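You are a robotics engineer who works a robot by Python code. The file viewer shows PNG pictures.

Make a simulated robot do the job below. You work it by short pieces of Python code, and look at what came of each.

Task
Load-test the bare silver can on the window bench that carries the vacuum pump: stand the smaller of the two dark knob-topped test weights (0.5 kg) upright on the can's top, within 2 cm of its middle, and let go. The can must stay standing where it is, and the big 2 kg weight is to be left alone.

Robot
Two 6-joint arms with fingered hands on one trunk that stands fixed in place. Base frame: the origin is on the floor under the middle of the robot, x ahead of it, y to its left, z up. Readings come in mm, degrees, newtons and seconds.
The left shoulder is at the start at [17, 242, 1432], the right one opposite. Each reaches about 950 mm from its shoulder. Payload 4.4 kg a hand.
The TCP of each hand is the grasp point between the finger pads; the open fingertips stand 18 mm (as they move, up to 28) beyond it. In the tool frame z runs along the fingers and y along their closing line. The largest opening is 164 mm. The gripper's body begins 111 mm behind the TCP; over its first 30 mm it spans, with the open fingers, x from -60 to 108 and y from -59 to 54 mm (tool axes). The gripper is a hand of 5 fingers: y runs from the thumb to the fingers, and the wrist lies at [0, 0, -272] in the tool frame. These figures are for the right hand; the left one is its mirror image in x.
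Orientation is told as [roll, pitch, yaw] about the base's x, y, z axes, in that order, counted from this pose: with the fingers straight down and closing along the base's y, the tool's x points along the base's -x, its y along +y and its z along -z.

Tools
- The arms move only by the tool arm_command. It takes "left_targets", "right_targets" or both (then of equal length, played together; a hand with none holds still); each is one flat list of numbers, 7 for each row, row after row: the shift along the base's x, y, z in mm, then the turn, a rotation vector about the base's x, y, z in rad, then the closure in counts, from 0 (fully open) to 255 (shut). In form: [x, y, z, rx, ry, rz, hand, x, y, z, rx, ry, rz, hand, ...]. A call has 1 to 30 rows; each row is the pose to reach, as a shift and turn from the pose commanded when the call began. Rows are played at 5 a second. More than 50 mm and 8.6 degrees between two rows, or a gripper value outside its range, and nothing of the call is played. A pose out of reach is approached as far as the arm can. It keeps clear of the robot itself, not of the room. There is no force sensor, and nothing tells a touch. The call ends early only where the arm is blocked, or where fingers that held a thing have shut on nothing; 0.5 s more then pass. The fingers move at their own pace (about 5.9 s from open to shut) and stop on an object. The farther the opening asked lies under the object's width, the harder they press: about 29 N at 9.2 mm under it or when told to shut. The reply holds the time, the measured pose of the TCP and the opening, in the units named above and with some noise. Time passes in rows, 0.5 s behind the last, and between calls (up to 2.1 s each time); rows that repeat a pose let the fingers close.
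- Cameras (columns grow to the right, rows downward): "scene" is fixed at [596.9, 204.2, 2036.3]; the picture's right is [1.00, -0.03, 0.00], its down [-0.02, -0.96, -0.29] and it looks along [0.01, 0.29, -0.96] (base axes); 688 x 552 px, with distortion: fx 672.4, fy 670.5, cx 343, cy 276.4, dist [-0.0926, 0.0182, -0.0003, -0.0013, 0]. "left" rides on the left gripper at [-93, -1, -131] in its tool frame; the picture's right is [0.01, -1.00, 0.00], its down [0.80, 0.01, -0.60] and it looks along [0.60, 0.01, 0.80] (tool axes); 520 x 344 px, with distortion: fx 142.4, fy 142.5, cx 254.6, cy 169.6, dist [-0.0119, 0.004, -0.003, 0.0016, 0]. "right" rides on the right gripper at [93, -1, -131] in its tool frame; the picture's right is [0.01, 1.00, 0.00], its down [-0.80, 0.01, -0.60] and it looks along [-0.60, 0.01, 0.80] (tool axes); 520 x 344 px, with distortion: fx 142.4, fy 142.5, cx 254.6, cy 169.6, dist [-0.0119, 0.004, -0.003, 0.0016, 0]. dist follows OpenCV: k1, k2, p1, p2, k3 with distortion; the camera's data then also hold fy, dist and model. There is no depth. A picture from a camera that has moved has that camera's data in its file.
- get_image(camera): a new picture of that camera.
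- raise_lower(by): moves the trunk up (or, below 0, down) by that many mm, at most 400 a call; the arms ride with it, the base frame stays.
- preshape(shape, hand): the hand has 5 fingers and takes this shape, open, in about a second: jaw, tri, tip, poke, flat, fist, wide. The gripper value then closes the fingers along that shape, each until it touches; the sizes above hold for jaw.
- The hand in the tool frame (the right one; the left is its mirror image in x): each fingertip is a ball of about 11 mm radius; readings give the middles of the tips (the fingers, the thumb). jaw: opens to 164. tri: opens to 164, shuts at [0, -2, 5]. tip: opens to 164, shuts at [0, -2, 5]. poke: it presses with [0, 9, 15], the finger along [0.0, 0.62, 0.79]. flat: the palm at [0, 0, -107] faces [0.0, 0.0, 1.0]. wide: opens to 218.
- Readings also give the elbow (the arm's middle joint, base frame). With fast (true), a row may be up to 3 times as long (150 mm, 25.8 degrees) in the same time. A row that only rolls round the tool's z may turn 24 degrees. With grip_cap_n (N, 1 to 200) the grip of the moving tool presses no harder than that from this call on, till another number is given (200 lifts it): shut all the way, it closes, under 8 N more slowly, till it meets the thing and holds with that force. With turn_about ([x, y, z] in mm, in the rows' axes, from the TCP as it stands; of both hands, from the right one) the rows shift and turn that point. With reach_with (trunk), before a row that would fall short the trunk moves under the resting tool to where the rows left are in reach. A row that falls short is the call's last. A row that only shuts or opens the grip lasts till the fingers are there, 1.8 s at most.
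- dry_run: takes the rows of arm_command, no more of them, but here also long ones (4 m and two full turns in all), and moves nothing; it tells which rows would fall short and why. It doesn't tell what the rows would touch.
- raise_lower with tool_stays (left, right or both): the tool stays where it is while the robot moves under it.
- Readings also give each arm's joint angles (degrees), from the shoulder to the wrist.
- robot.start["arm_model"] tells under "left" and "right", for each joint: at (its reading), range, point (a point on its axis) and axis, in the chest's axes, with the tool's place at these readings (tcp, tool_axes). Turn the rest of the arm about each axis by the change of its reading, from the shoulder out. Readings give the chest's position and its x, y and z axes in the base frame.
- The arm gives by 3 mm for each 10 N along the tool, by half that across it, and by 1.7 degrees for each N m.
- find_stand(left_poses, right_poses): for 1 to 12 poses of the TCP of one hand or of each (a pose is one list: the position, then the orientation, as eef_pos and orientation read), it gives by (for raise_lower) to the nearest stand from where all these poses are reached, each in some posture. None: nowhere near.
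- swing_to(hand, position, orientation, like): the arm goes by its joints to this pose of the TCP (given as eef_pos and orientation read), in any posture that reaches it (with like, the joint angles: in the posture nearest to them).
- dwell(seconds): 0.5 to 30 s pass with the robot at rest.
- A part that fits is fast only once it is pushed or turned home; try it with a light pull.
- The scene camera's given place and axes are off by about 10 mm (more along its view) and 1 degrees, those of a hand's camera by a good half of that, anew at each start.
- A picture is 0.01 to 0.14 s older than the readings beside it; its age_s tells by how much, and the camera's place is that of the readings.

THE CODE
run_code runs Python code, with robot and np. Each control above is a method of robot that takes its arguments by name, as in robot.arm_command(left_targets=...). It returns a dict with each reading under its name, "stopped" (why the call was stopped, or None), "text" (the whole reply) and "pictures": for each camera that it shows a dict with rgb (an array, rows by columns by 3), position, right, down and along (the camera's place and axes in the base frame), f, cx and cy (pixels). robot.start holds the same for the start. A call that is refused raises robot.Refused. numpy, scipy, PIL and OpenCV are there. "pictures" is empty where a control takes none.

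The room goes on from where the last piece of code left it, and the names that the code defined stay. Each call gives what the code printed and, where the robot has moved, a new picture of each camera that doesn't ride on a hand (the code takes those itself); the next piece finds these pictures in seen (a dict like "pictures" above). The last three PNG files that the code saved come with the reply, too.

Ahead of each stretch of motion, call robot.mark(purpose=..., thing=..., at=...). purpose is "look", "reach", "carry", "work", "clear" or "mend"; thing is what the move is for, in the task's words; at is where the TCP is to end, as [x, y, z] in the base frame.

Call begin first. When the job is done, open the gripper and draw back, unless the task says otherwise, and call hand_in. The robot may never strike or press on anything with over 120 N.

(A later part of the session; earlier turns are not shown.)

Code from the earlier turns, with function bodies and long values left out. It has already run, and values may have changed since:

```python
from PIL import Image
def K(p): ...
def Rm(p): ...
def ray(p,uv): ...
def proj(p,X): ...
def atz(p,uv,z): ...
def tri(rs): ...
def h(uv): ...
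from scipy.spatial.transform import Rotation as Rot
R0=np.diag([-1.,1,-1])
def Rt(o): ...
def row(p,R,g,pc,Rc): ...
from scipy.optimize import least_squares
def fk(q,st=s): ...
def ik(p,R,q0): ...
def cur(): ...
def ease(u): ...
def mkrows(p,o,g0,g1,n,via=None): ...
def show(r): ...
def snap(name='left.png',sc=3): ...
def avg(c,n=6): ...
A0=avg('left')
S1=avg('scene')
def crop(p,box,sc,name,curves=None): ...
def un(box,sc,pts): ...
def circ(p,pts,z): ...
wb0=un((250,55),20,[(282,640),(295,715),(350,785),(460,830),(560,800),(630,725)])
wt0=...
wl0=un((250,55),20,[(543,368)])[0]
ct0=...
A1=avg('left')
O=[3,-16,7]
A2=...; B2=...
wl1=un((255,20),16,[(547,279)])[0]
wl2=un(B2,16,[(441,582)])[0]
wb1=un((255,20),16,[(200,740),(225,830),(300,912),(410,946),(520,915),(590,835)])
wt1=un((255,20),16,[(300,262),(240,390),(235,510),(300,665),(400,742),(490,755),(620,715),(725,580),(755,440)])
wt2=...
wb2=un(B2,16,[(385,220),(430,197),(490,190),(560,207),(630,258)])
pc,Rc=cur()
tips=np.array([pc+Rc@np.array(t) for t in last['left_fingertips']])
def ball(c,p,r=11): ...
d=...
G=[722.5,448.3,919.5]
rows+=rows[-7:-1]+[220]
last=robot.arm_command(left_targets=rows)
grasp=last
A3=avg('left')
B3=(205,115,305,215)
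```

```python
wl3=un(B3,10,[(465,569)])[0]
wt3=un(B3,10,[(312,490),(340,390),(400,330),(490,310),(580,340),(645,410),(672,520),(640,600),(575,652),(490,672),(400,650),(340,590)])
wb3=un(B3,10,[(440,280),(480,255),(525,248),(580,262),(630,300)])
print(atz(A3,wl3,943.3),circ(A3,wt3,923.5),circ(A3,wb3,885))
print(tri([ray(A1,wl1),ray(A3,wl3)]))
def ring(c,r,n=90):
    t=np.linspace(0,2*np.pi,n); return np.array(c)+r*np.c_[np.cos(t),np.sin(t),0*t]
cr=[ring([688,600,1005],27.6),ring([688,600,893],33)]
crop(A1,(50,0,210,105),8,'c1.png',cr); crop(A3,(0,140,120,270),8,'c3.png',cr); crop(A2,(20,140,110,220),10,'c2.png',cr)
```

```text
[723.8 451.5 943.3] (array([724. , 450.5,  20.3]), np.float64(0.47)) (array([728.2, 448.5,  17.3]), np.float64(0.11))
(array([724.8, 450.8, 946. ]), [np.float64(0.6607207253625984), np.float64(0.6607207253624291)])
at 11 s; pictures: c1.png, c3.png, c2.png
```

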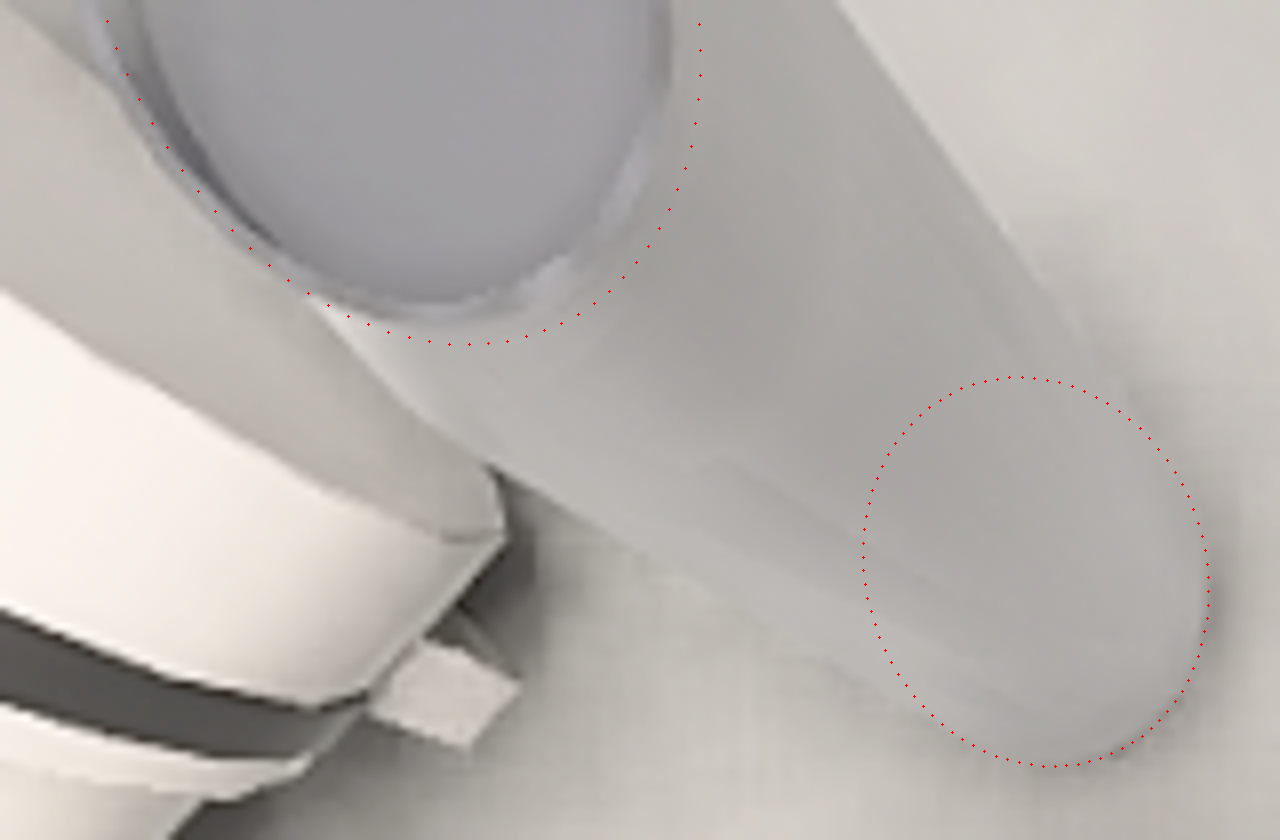

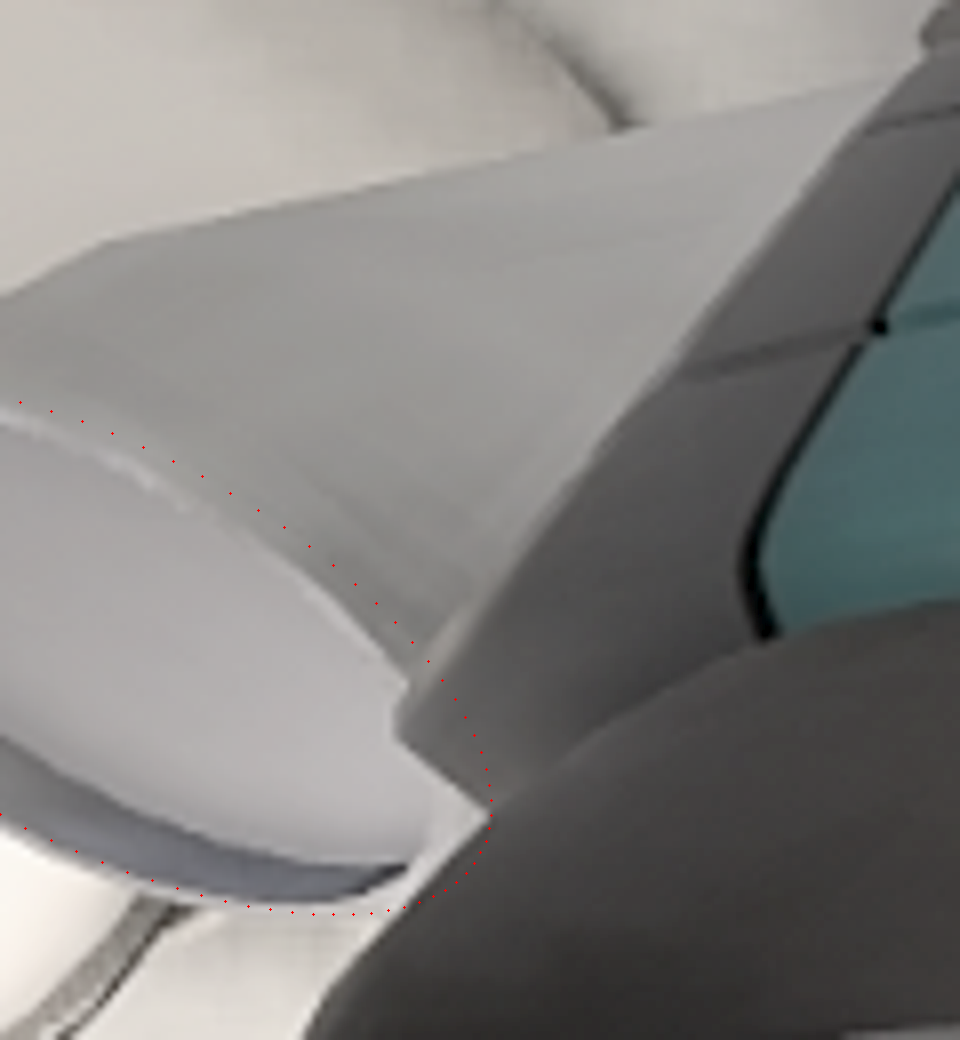

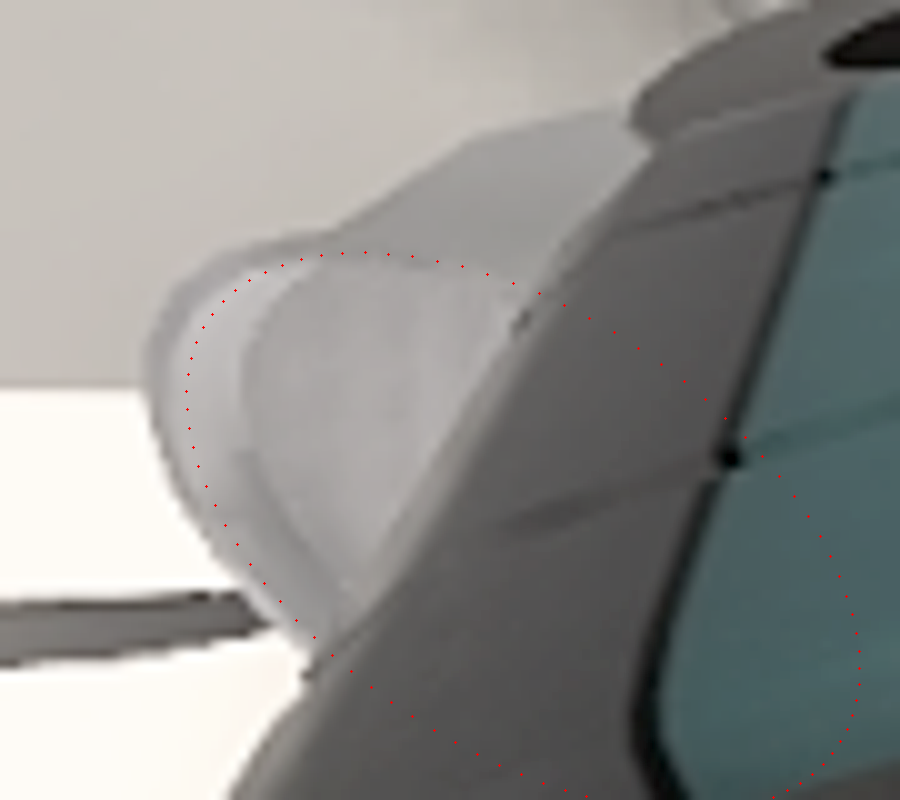

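```python
ct1=un((50,0),8,[(85,20),(115,95),(165,170),(240,245),(310,296),(430,328),(545,305),(625,230),(672,120),(682,20)])
ct2=un((20,140),10,[(330,232),(240,242),(175,285),(142,370),(160,465),(205,540),(270,620)])
ct3=un((0,140),8,[(0,405),(130,455),(230,520),(330,605),(400,675),(0,823),(130,882),(240,908),(330,915)])
def fitrim(obs):
    def f(c): return np.array([np.linalg.norm(atz(p,q,c[2])[:2]-c[:2])-c[3] for p,pts in obs for q in pts])
    r=least_squares(f,[688,600,1005,27.5]); return r.x,r.fun.std()
print(fitrim([(A0,ct0),(A1,ct1),(A2,ct2),(A3,ct3)]),fitrim([(A1,ct1),(A2,ct2),(A3,ct3)]),fitrim([(A0,ct0),(A2,ct2),(A3,ct3)]))
H=[687,598,1066]
rows=mkrows(H,None,220,220,13,via=[[722,447,1060],[720,450,1095],[695,560,1082]])
a=np.array(rows).reshape(-1,7); print(a[:,:3]+cur()[0], np.linalg.norm(np.diff(a[:,:3],axis=0),axis=1).max())
d=robot.dry_run(left_targets=rows)['text']; print(d)
if d.startswith('every'):
    robot.mark(purpose="carry",thing="0.5 kg test weight onto the silver can",at=[686,600,1036])
    last=robot.arm_command(left_targets=rows); show(last)
    A4=avg('left'); Image.fromarray(A4['rgb']).resize((1560,1032),Image.LANCZOS).save('left.png')
    B4=(205,100,305,200); crop(A4,B4,10,'w4.png')
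```

```text
(array([ 688.5,  600.8, 1005.8,   27.6]), np.float64(0.9619805931125458)) (array([ 688.9,  601.9, 1005.6,   27.7]), np.float64(0.5505119110353455)) (array([ 688.6,  600.5, 1005.9,   27.6]), np.float64(1.0748605260481472))
[[ 722.6  447.2  928.5]
 [ 722.4  447.3  952.6]
 [ 721.9  448.4  984.3]
 [ 720.8  452.  1016.6]
 [ 718.5  460.6 1044.1]
 [ 714.8  475.7 1063.6]
 [ 709.6  497.4 1074.7]
 [ 703.6  523.2 1078.5]
 [ 697.7  549.2 1077.4]
 [ 692.8  571.2 1073.9]
 [ 689.4  586.7 1070. ]
 [ 687.6  595.3 1067.1]
 [ 687.   598.  1066. ]] 32.54682245338418
every row is in reach
left fingertips at the last pose, as now bent (base frame): [[724.0, 632.0, 1074.0], [697.0, 629.0, 1066.0], [670.0, 626.0, 1058.0], [642.0, 622.0, 1050.0], [690.0, 570.0, 1063.0]]
{'stopped': None, 'clock': 14.5, 'left_eef_pos': [686.3, 596.7, 1066.4], 'left_orientation': [2.9, -15.7, 7.2], 'left_width': 36.4, 'left_shape': 'tri', 'left_fingertips': [[-42.5, 28.4, 6.0], [-14.2, 27.9, 5.1], [13.6, 29.2, 6.3], [42.7, 28.0, 6.1], [-0.1, -30.2, 1.6]], 'left_joint angles': [55.0, 48.0, 0.0, 43.6, -145.6, 91.2, -100.4], 'left_elbow': [303.5, 458.4, 1259.9], "left joints allow a turn about the tool's z of": [70.0, -270.0], 'chest position': [12.7, 3.5, 1340.9]}
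[array([ 739.4,  597.4, 1217.4]), array([ 739.4,  597.4, 1217.4]), array([ 739.4,  597.4, 1217.4])] taken
at 15 s; pictures: scene, left.png, w4.png
```

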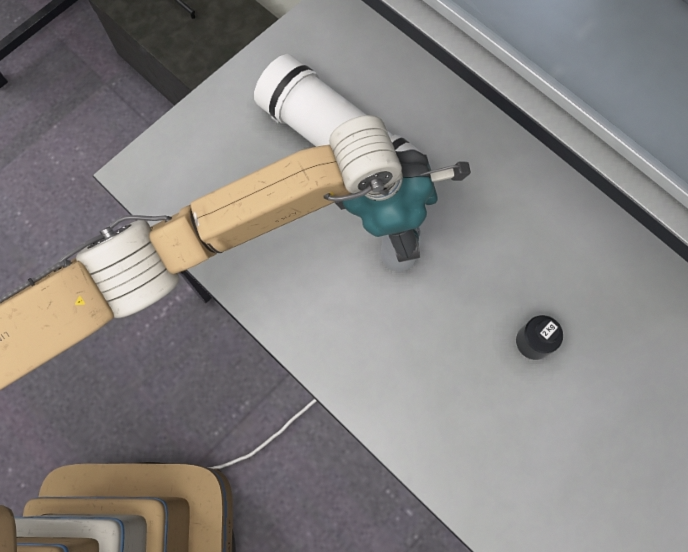

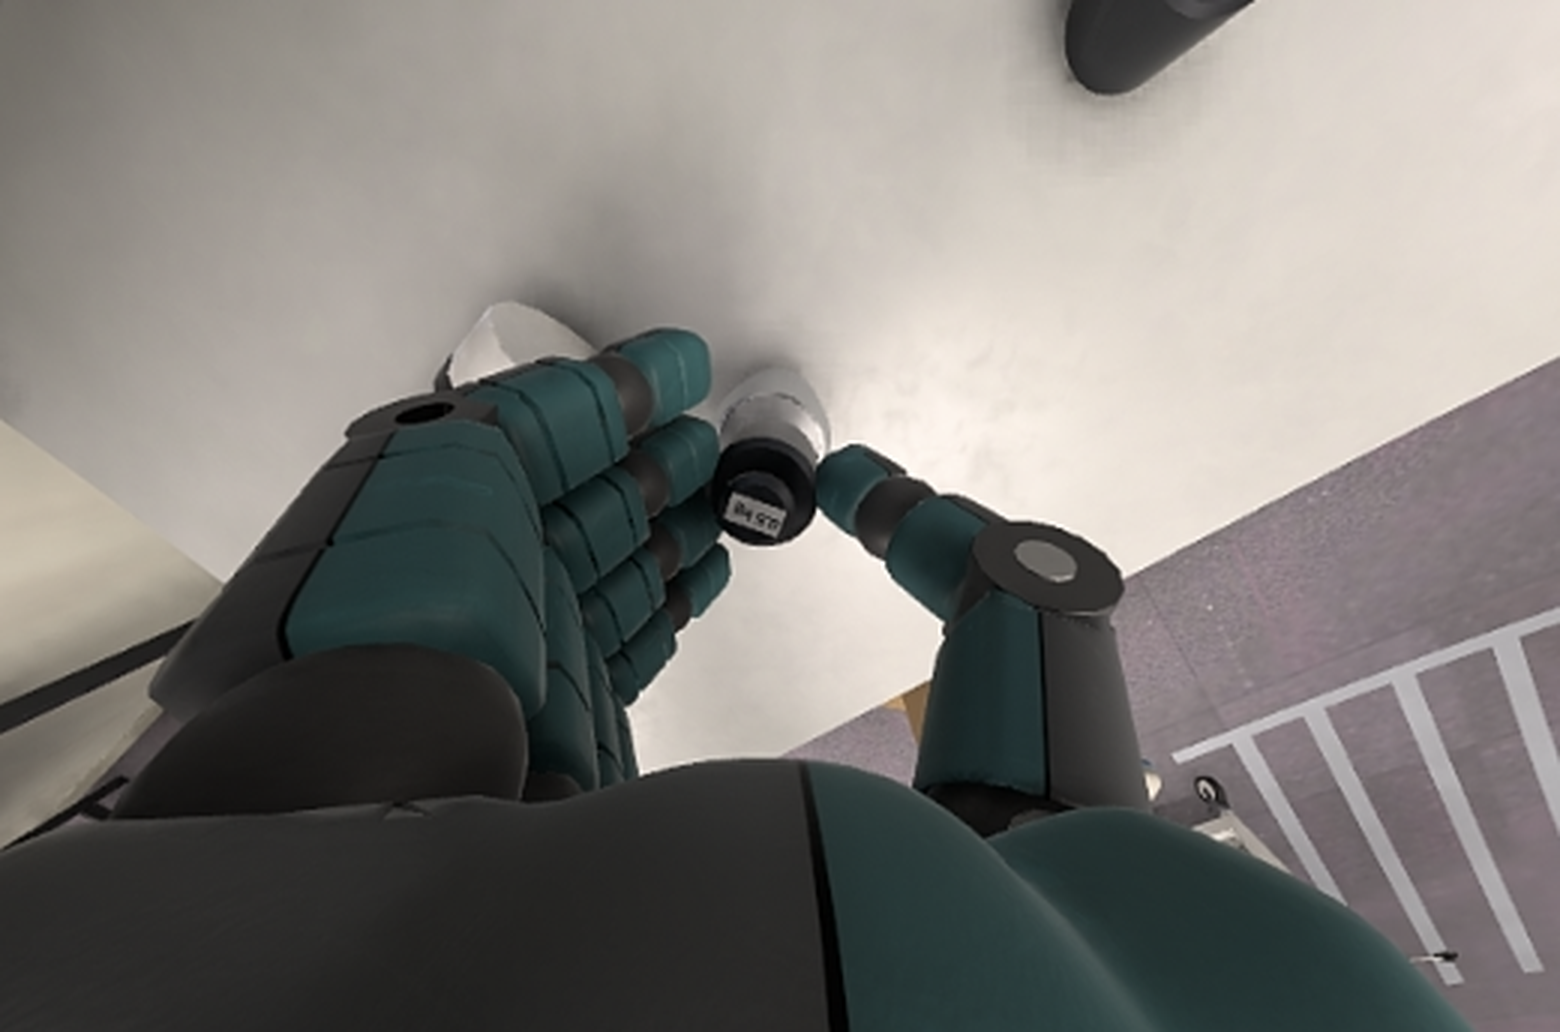

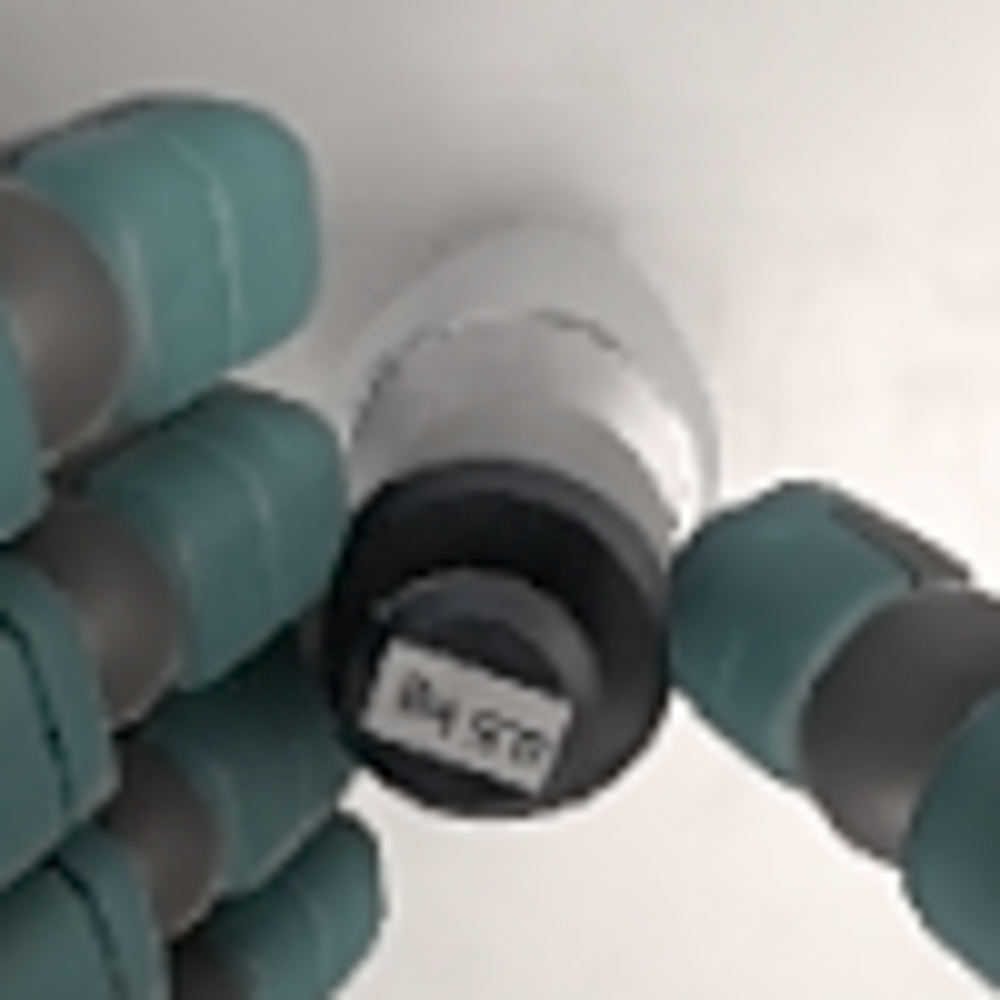

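```python
ct4=un(B4,10,[(347,470),(360,405),(400,350),(450,320),(530,307),(600,327),(660,385),(697,460),(697,520)])
wt4=un(B4,10,[(320,640),(340,545),(400,480),(480,458),(570,480),(640,550),(674,650),(645,740),(580,797),(490,818),(400,795),(345,735)])
wb4=un(B4,10,[(430,435),(480,403),(530,397),(590,415),(640,465),(668,540)])
wl4=un(B4,10,[(467,717)])[0]
dz=last['left_eef_pos'][2]-grasp['left_eef_pos'][2]
print('rim',circ(A4,ct4,1005.7),fitrim([(A0,ct0),(A1,ct1),(A2,ct2),(A3,ct3),(A4,ct4)]))
print('label',atz(A4,wl4,943.3+dz),'shoulder',circ(A4,wt4,923.5+dz),'base',circ(A4,wb4,885+dz))
crop(A4,B4,10,'w4.png',[ring([688.7,601.3,1005.7],27.6),ring([688.7,598.7,885+dz],20.3)])
# recess depth: far inner edge of lid in A0/A2/A3
li3=un((0,140),8,[(0,735),(120,805),(250,850),(340,866)]); li2=un((20,140),10,[(300,272),(255,325),(240,400),(265,490),(330,580)]); li1=un((50,0),8,[(148,10),(172,100),(215,180)])
for p,l in[(A3,li3),(A2,li2),(A1,li1)]:
    for z in [1004,1002,1000]: print(z,np.array([np.linalg.norm(atz(p,q,z)[:2]-[688.9,601.9]) for q in l]))
```

```text
rim (array([691. , 599.7,  26.7]), np.float64(0.39)) (array([ 688.8,  600.4, 1006. ,   27.7]), np.float64(1.0159188301220847))
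label [ 687.9  600.9 1090.5] shoulder (array([688.3, 599.6,  20.1]), np.float64(0.59)) base (array([690.2, 598. ,  19. ]), np.float64(0.29))
1004 [19.  20.5 22.3 24.3]
1002 [24.9 25.7 25.9 26.4]
1000 [30.7 31.1 30.2 29.5]
1004 [25.2 23.8 22.8 22.2 21.6]
1002 [25.7 25.3 25.5 25.8 25.6]
1000 [26.6 27.4 28.5 29.5 29.6]
1004 [22.9 24.3 25.3]
1002 [25.  25.9 26.3]
1000 [27.2 27.6 27.5]
at 15 s; pictures: w4.png
```

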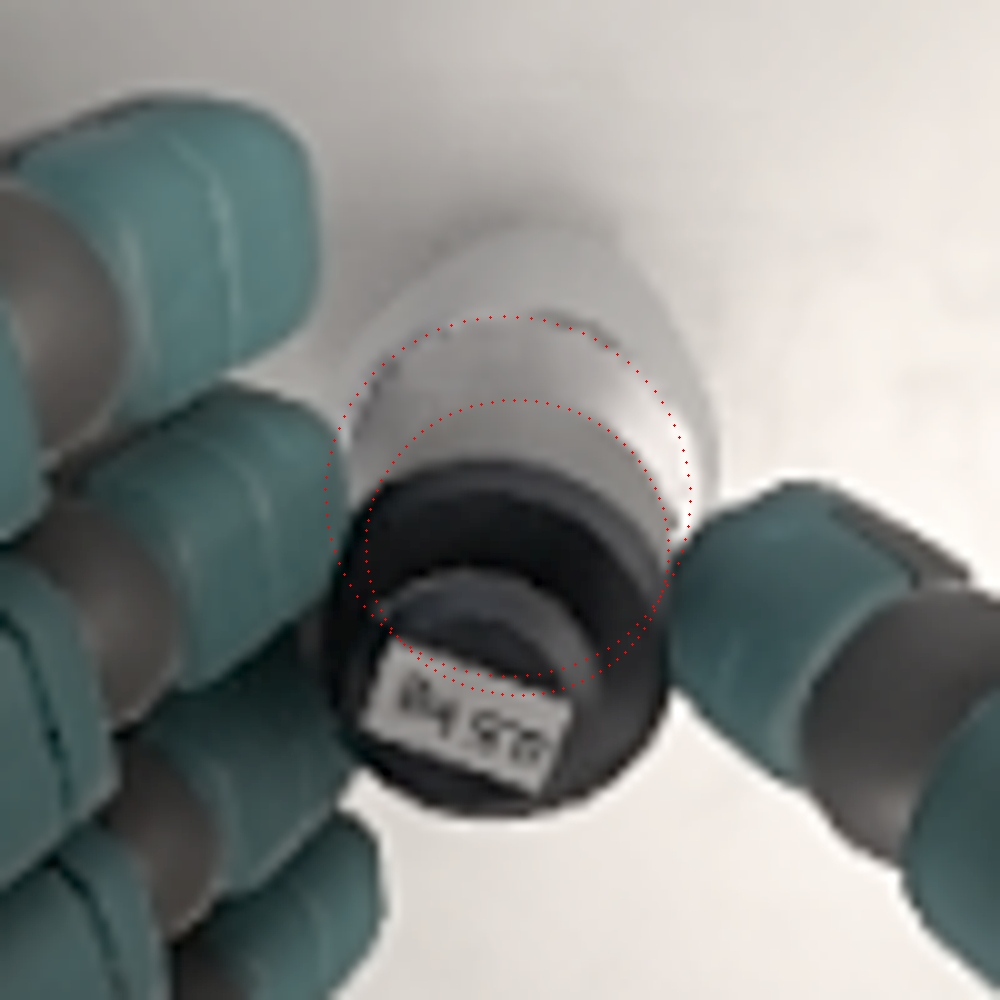

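```python
pc,Rc=cur()
Rn=Rot.from_rotvec(np.radians([2.3,0,0])).as_matrix()@Rc
On=Rot.from_matrix(Rn@R0.T).as_euler('xyz',degrees=True)
T=[687.2,597.1,1037.0]
rows=mkrows(T,On,220,220,7)
d=robot.dry_run(left_targets=rows)['text']; print(d,On)
if d.startswith('every'):
    robot.mark(purpose="carry",thing="0.5 kg test weight onto the silver can",at=T)
    last=robot.arm_command(left_targets=rows); show(last)
    A5=avg('left'); Image.fromarray(A5['rgb']).resize((1560,1032),Image.LANCZOS).save('left.png')
    crop(A5,B4,10,'w5.png',[ring([690,599.7,1005.7],27.6)])
```

```text
every row is in reach
left fingertips at the last pose, as now bent (base frame): [[725.0, 633.0, 1046.0], [698.0, 628.0, 1038.0], [671.0, 626.0, 1030.0], [644.0, 622.0, 1022.0], [691.0, 569.0, 1032.0]] [  5.3 -16.    6.6]
{'stopped': None, 'clock': 16.2, 'left_eef_pos': [685.5, 598.6, 1039.9], 'left_orientation': [5.6, -16.1, 6.4], 'left_width': 36.4, 'left_shape': 'tri', 'left_fingertips': [[-43.5, 28.1, 6.4], [-14.2, 27.9, 5.1], [13.6, 29.2, 6.3], [42.7, 28.0, 6.1], [-0.1, -30.2, 1.6]], 'left_joint angles': [52.7, 46.3, 0.0, 44.5, -148.3, 88.4, -99.9], 'left_elbow': [301.7, 451.6, 1244.8], "left joints allow a turn about the tool's z of": [70.0, -270.0], 'chest position': [12.4, 1.9, 1339.8]}
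[array([ 739.7,  591. , 1191.9]), array([ 739.7,  591. , 1191.9]), array([ 739.7,  591. , 1191.9])] taken
at 16 s; pictures: scene, left.png, w5.png
```

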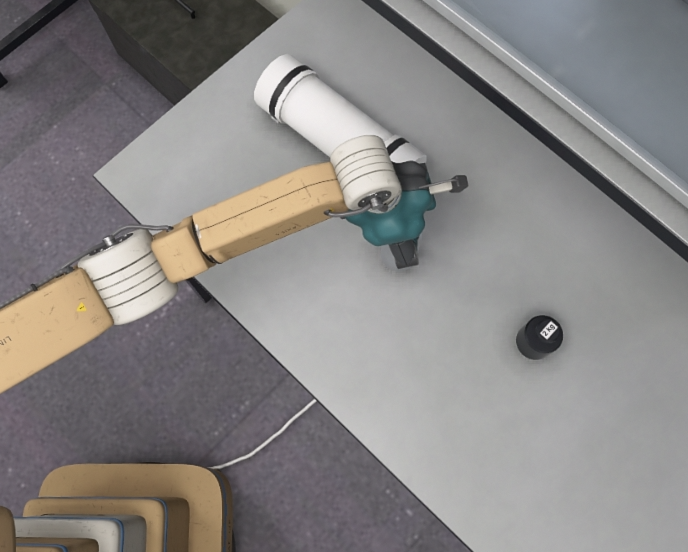

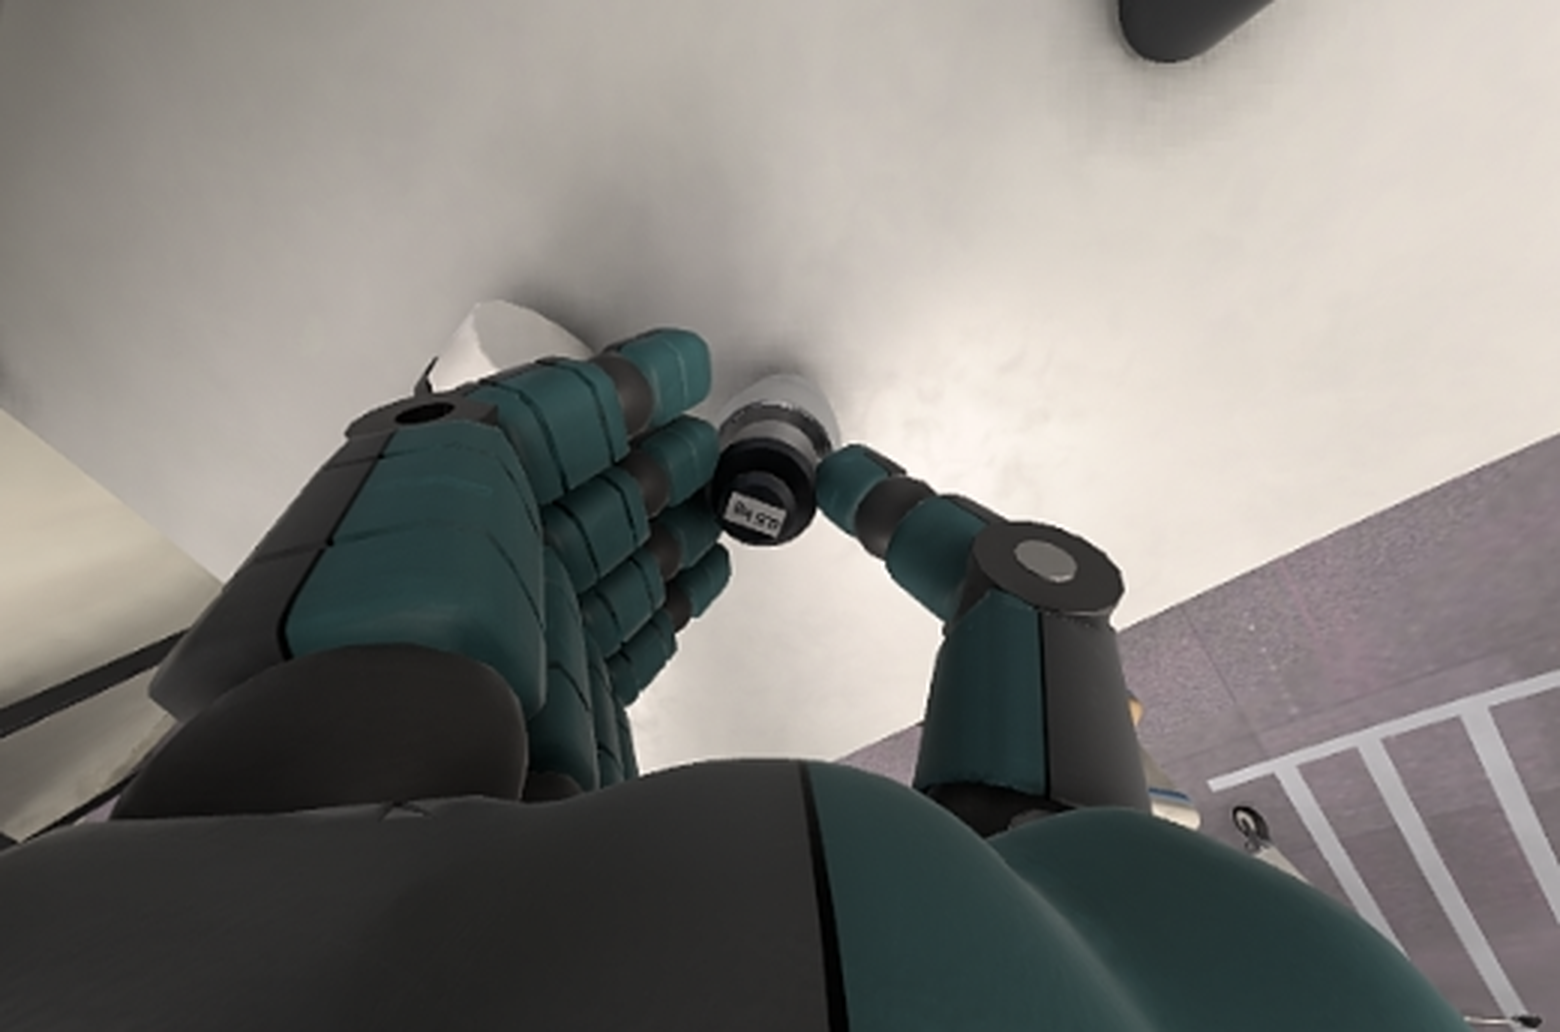

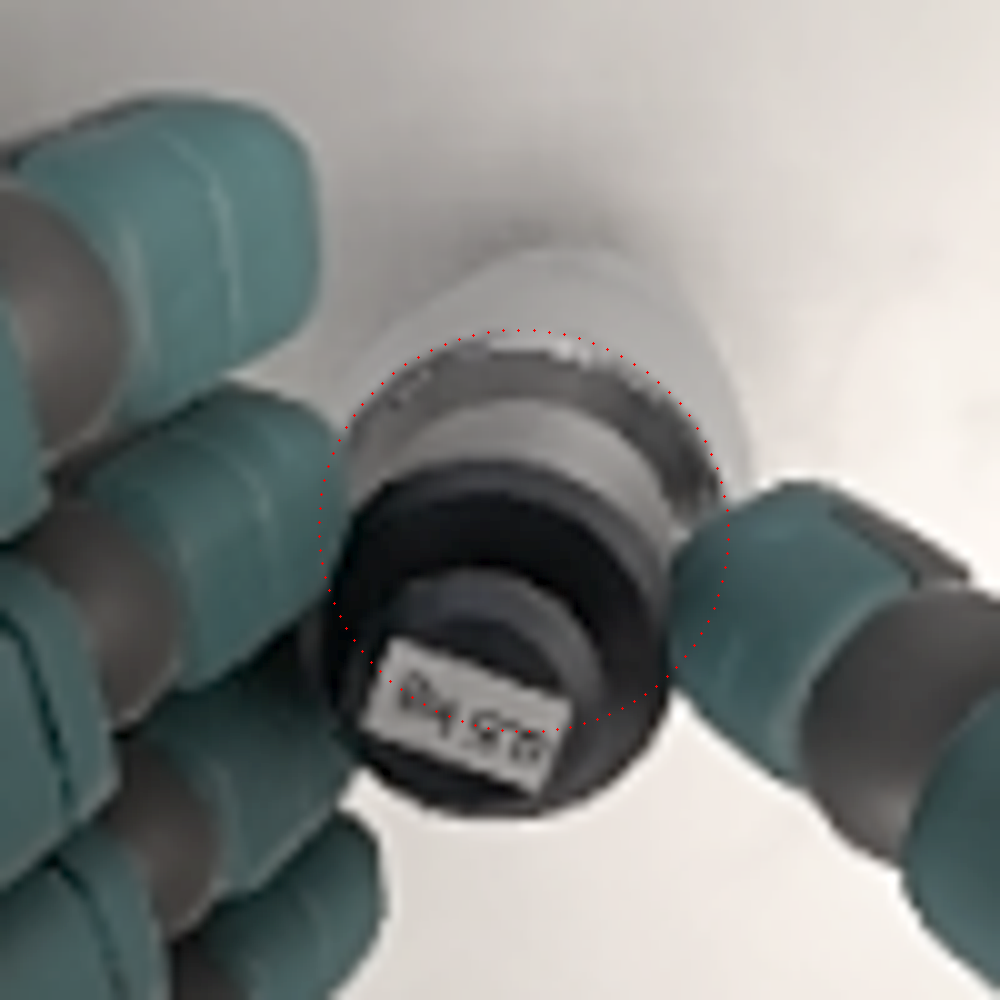

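```python
robot.mark(purpose="clear",thing="0.5 kg test weight on the silver can",at=[686,598,1038])
last=robot.arm_command(left_targets=[0,0,-1.5,0,0,0,220, 0,0,-1.5,0,0,0,125]); show(last)
A6=avg('left'); crop(A6,B4,10,'w6.png',[ring([690,599.7,1005.7],27.6)])
```

```text
{'stopped': None, 'clock': 17.9, 'left_eef_pos': [686.6, 597.6, 1034.6], 'left_orientation': [5.4, -16.0, 6.5], 'left_width': 81.8, 'left_shape': 'tri', 'left_fingertips': [[-42.5, 53.0, 5.4], [-14.7, 52.3, 5.5], [14.2, 52.4, 5.5], [42.5, 52.7, 6.0], [-0.2, -55.2, 2.6]], 'left_joint angles': [52.5, 46.1, 0.0, 44.3, -148.3, 88.0, -99.9], 'left_elbow': [304.0, 452.4, 1242.2], "left joints allow a turn about the tool's z of": [70.0, -270.0], 'chest position': [12.9, 2.5, 1340.2]}
[array([ 741.4,  591.1, 1186.4]), array([ 741.4,  591.1, 1186.4]), array([ 741.4,  591.1, 1186.4])] taken
at 18 s; pictures: scene, w6.png
```

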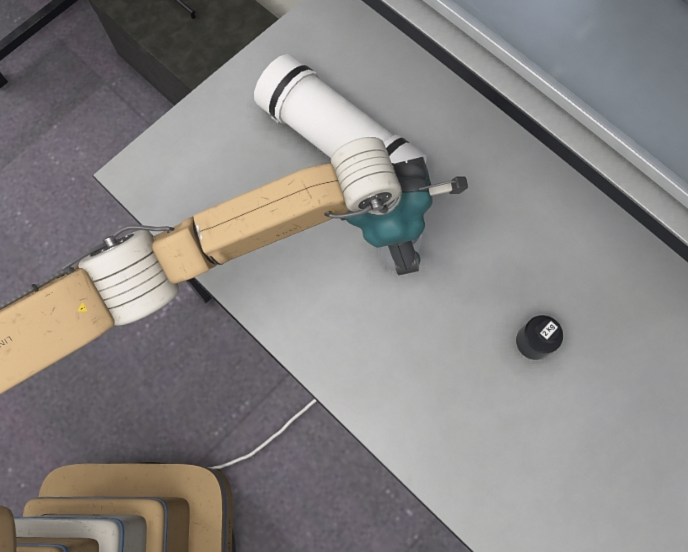

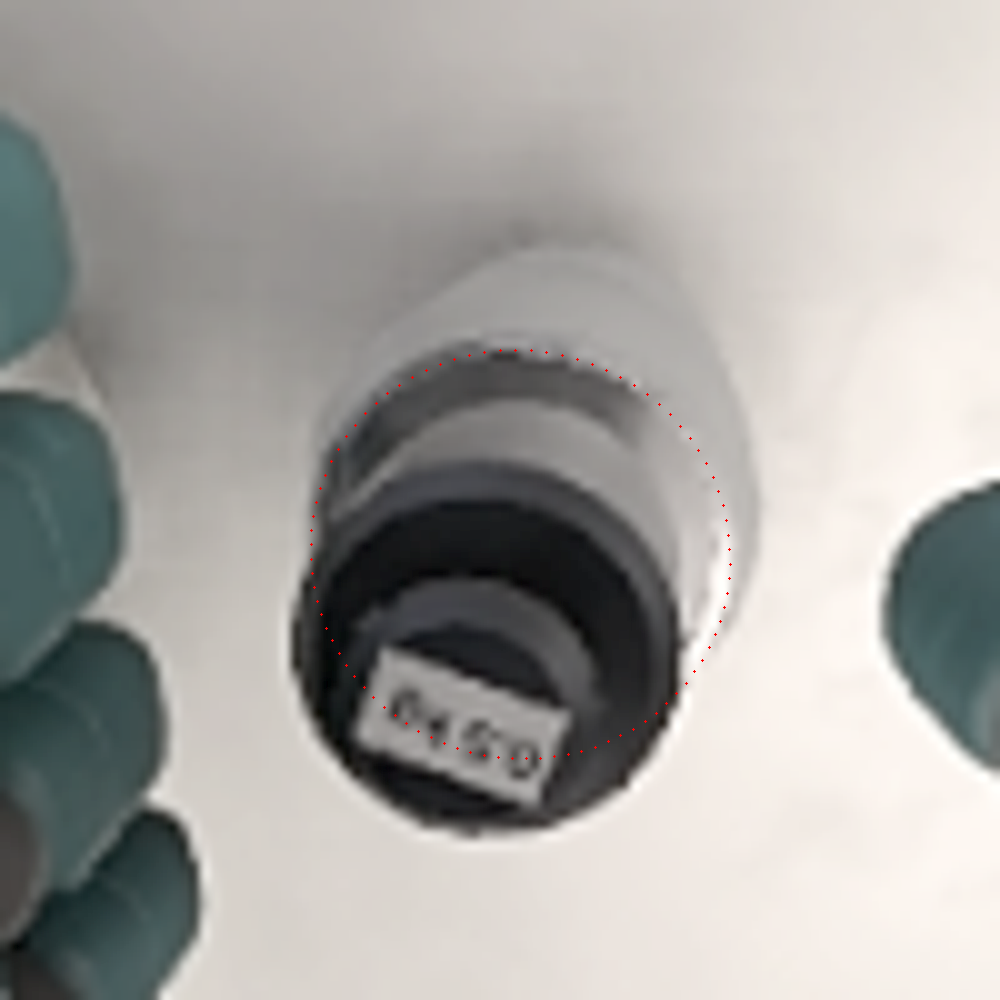

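```python
E=[555,560,1140]
rows=mkrows(E,[3,-24,7],125,0,10,via=[[665,590,1125]])
d=robot.dry_run(left_targets=rows)['text']; print(d)
if d.startswith('every'):
    robot.mark(purpose="clear",thing="0.5 kg test weight on the silver can",at=E)
    last=robot.arm_command(left_targets=rows); show(last)
    A7=avg('left'); Image.fromarray(A7['rgb']).resize((1560,1032),Image.LANCZOS).save('left.png')
    S2=avg('scene'); b=(365,195,440,285)
    Image.fromarray(np.hstack([S1['rgb'][b[1]:b[3],b[0]:b[2]],S2['rgb'][b[1]:b[3],b[0]:b[2]]])).resize((1500,900),Image.BICUBIC).save('cmp.png')
```

```text
every row is in reach
left fingertips at the last pose, as now bent (base frame): [[589.0, 619.0, 1156.0], [563.0, 616.0, 1144.0], [537.0, 613.0, 1132.0], [511.0, 609.0, 1120.0], [564.0, 507.0, 1136.0]]
{'stopped': None, 'clock': 20.7, 'left_eef_pos': [553.1, 558.2, 1140.8], 'left_orientation': [3.1, -24.4, 6.7], 'left_width': 164.0, 'left_shape': 'tri', 'left_fingertips': [[-42.3, 93.4, 7.2], [-14.6, 93.5, 6.3], [14.2, 93.6, 7.5], [42.9, 94.4, 7.6], [0.2, -95.6, 4.2]], 'left_joint angles': [23.1, 73.8, 0.0, 96.6, -113.6, 91.0, -70.9], 'left_elbow': [131.6, 574.7, 1271.2], "left joints allow a turn about the tool's z of": [100.0, -240.0], 'chest position': [10.2, 2.4, 1340.8]}
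[array([ 584.2,  557. , 1297.9]), array([ 584.2,  557. , 1297.9]), array([ 584.2,  557. , 1297.9])] taken
[array([ 596.9,  204.2, 2036.3]), array([ 596.9,  204.2, 2036.3]), array([ 596.9,  204.2, 2036.3])] taken
at 21 s; pictures: scene, left.png, cmp.png
```

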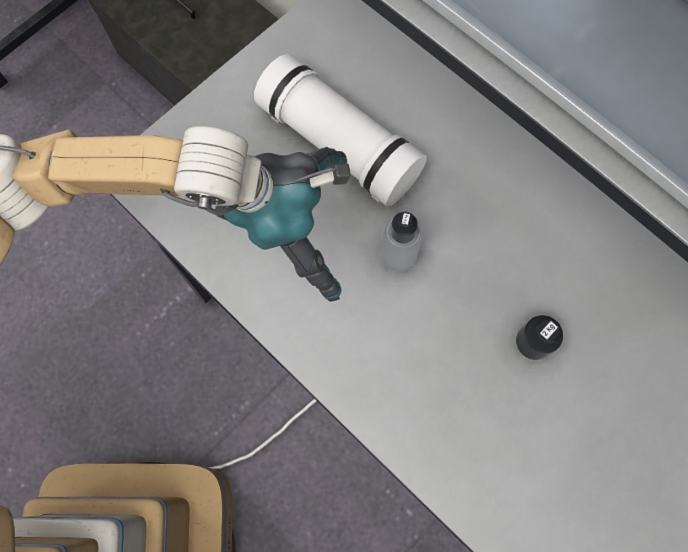

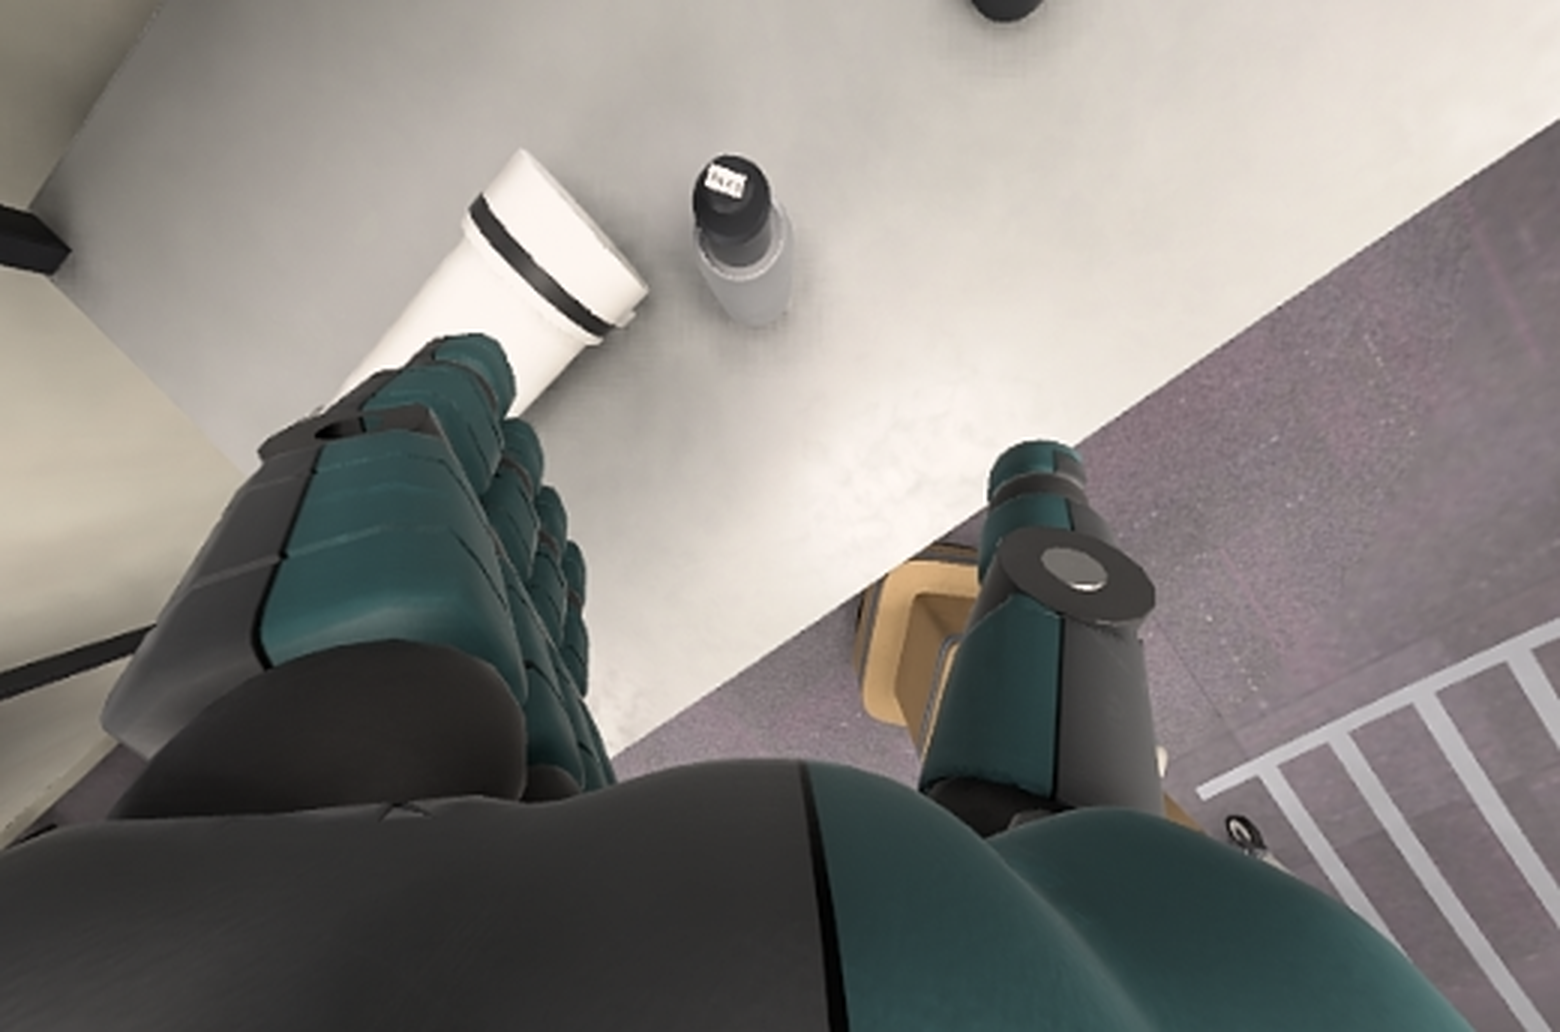

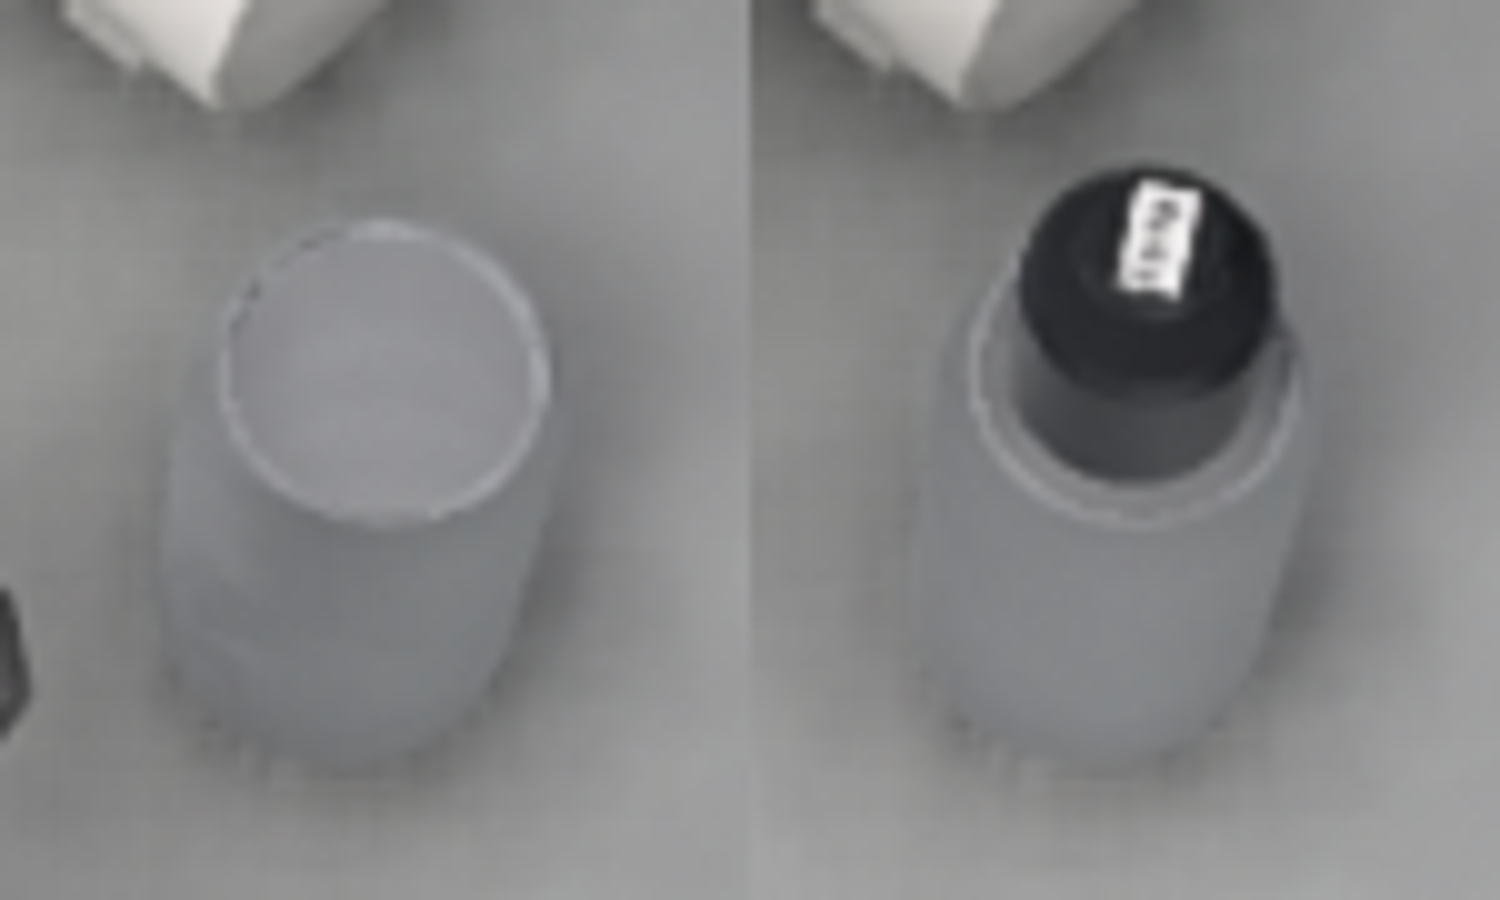

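Request:
hand_in()

```text
Handed in.
```

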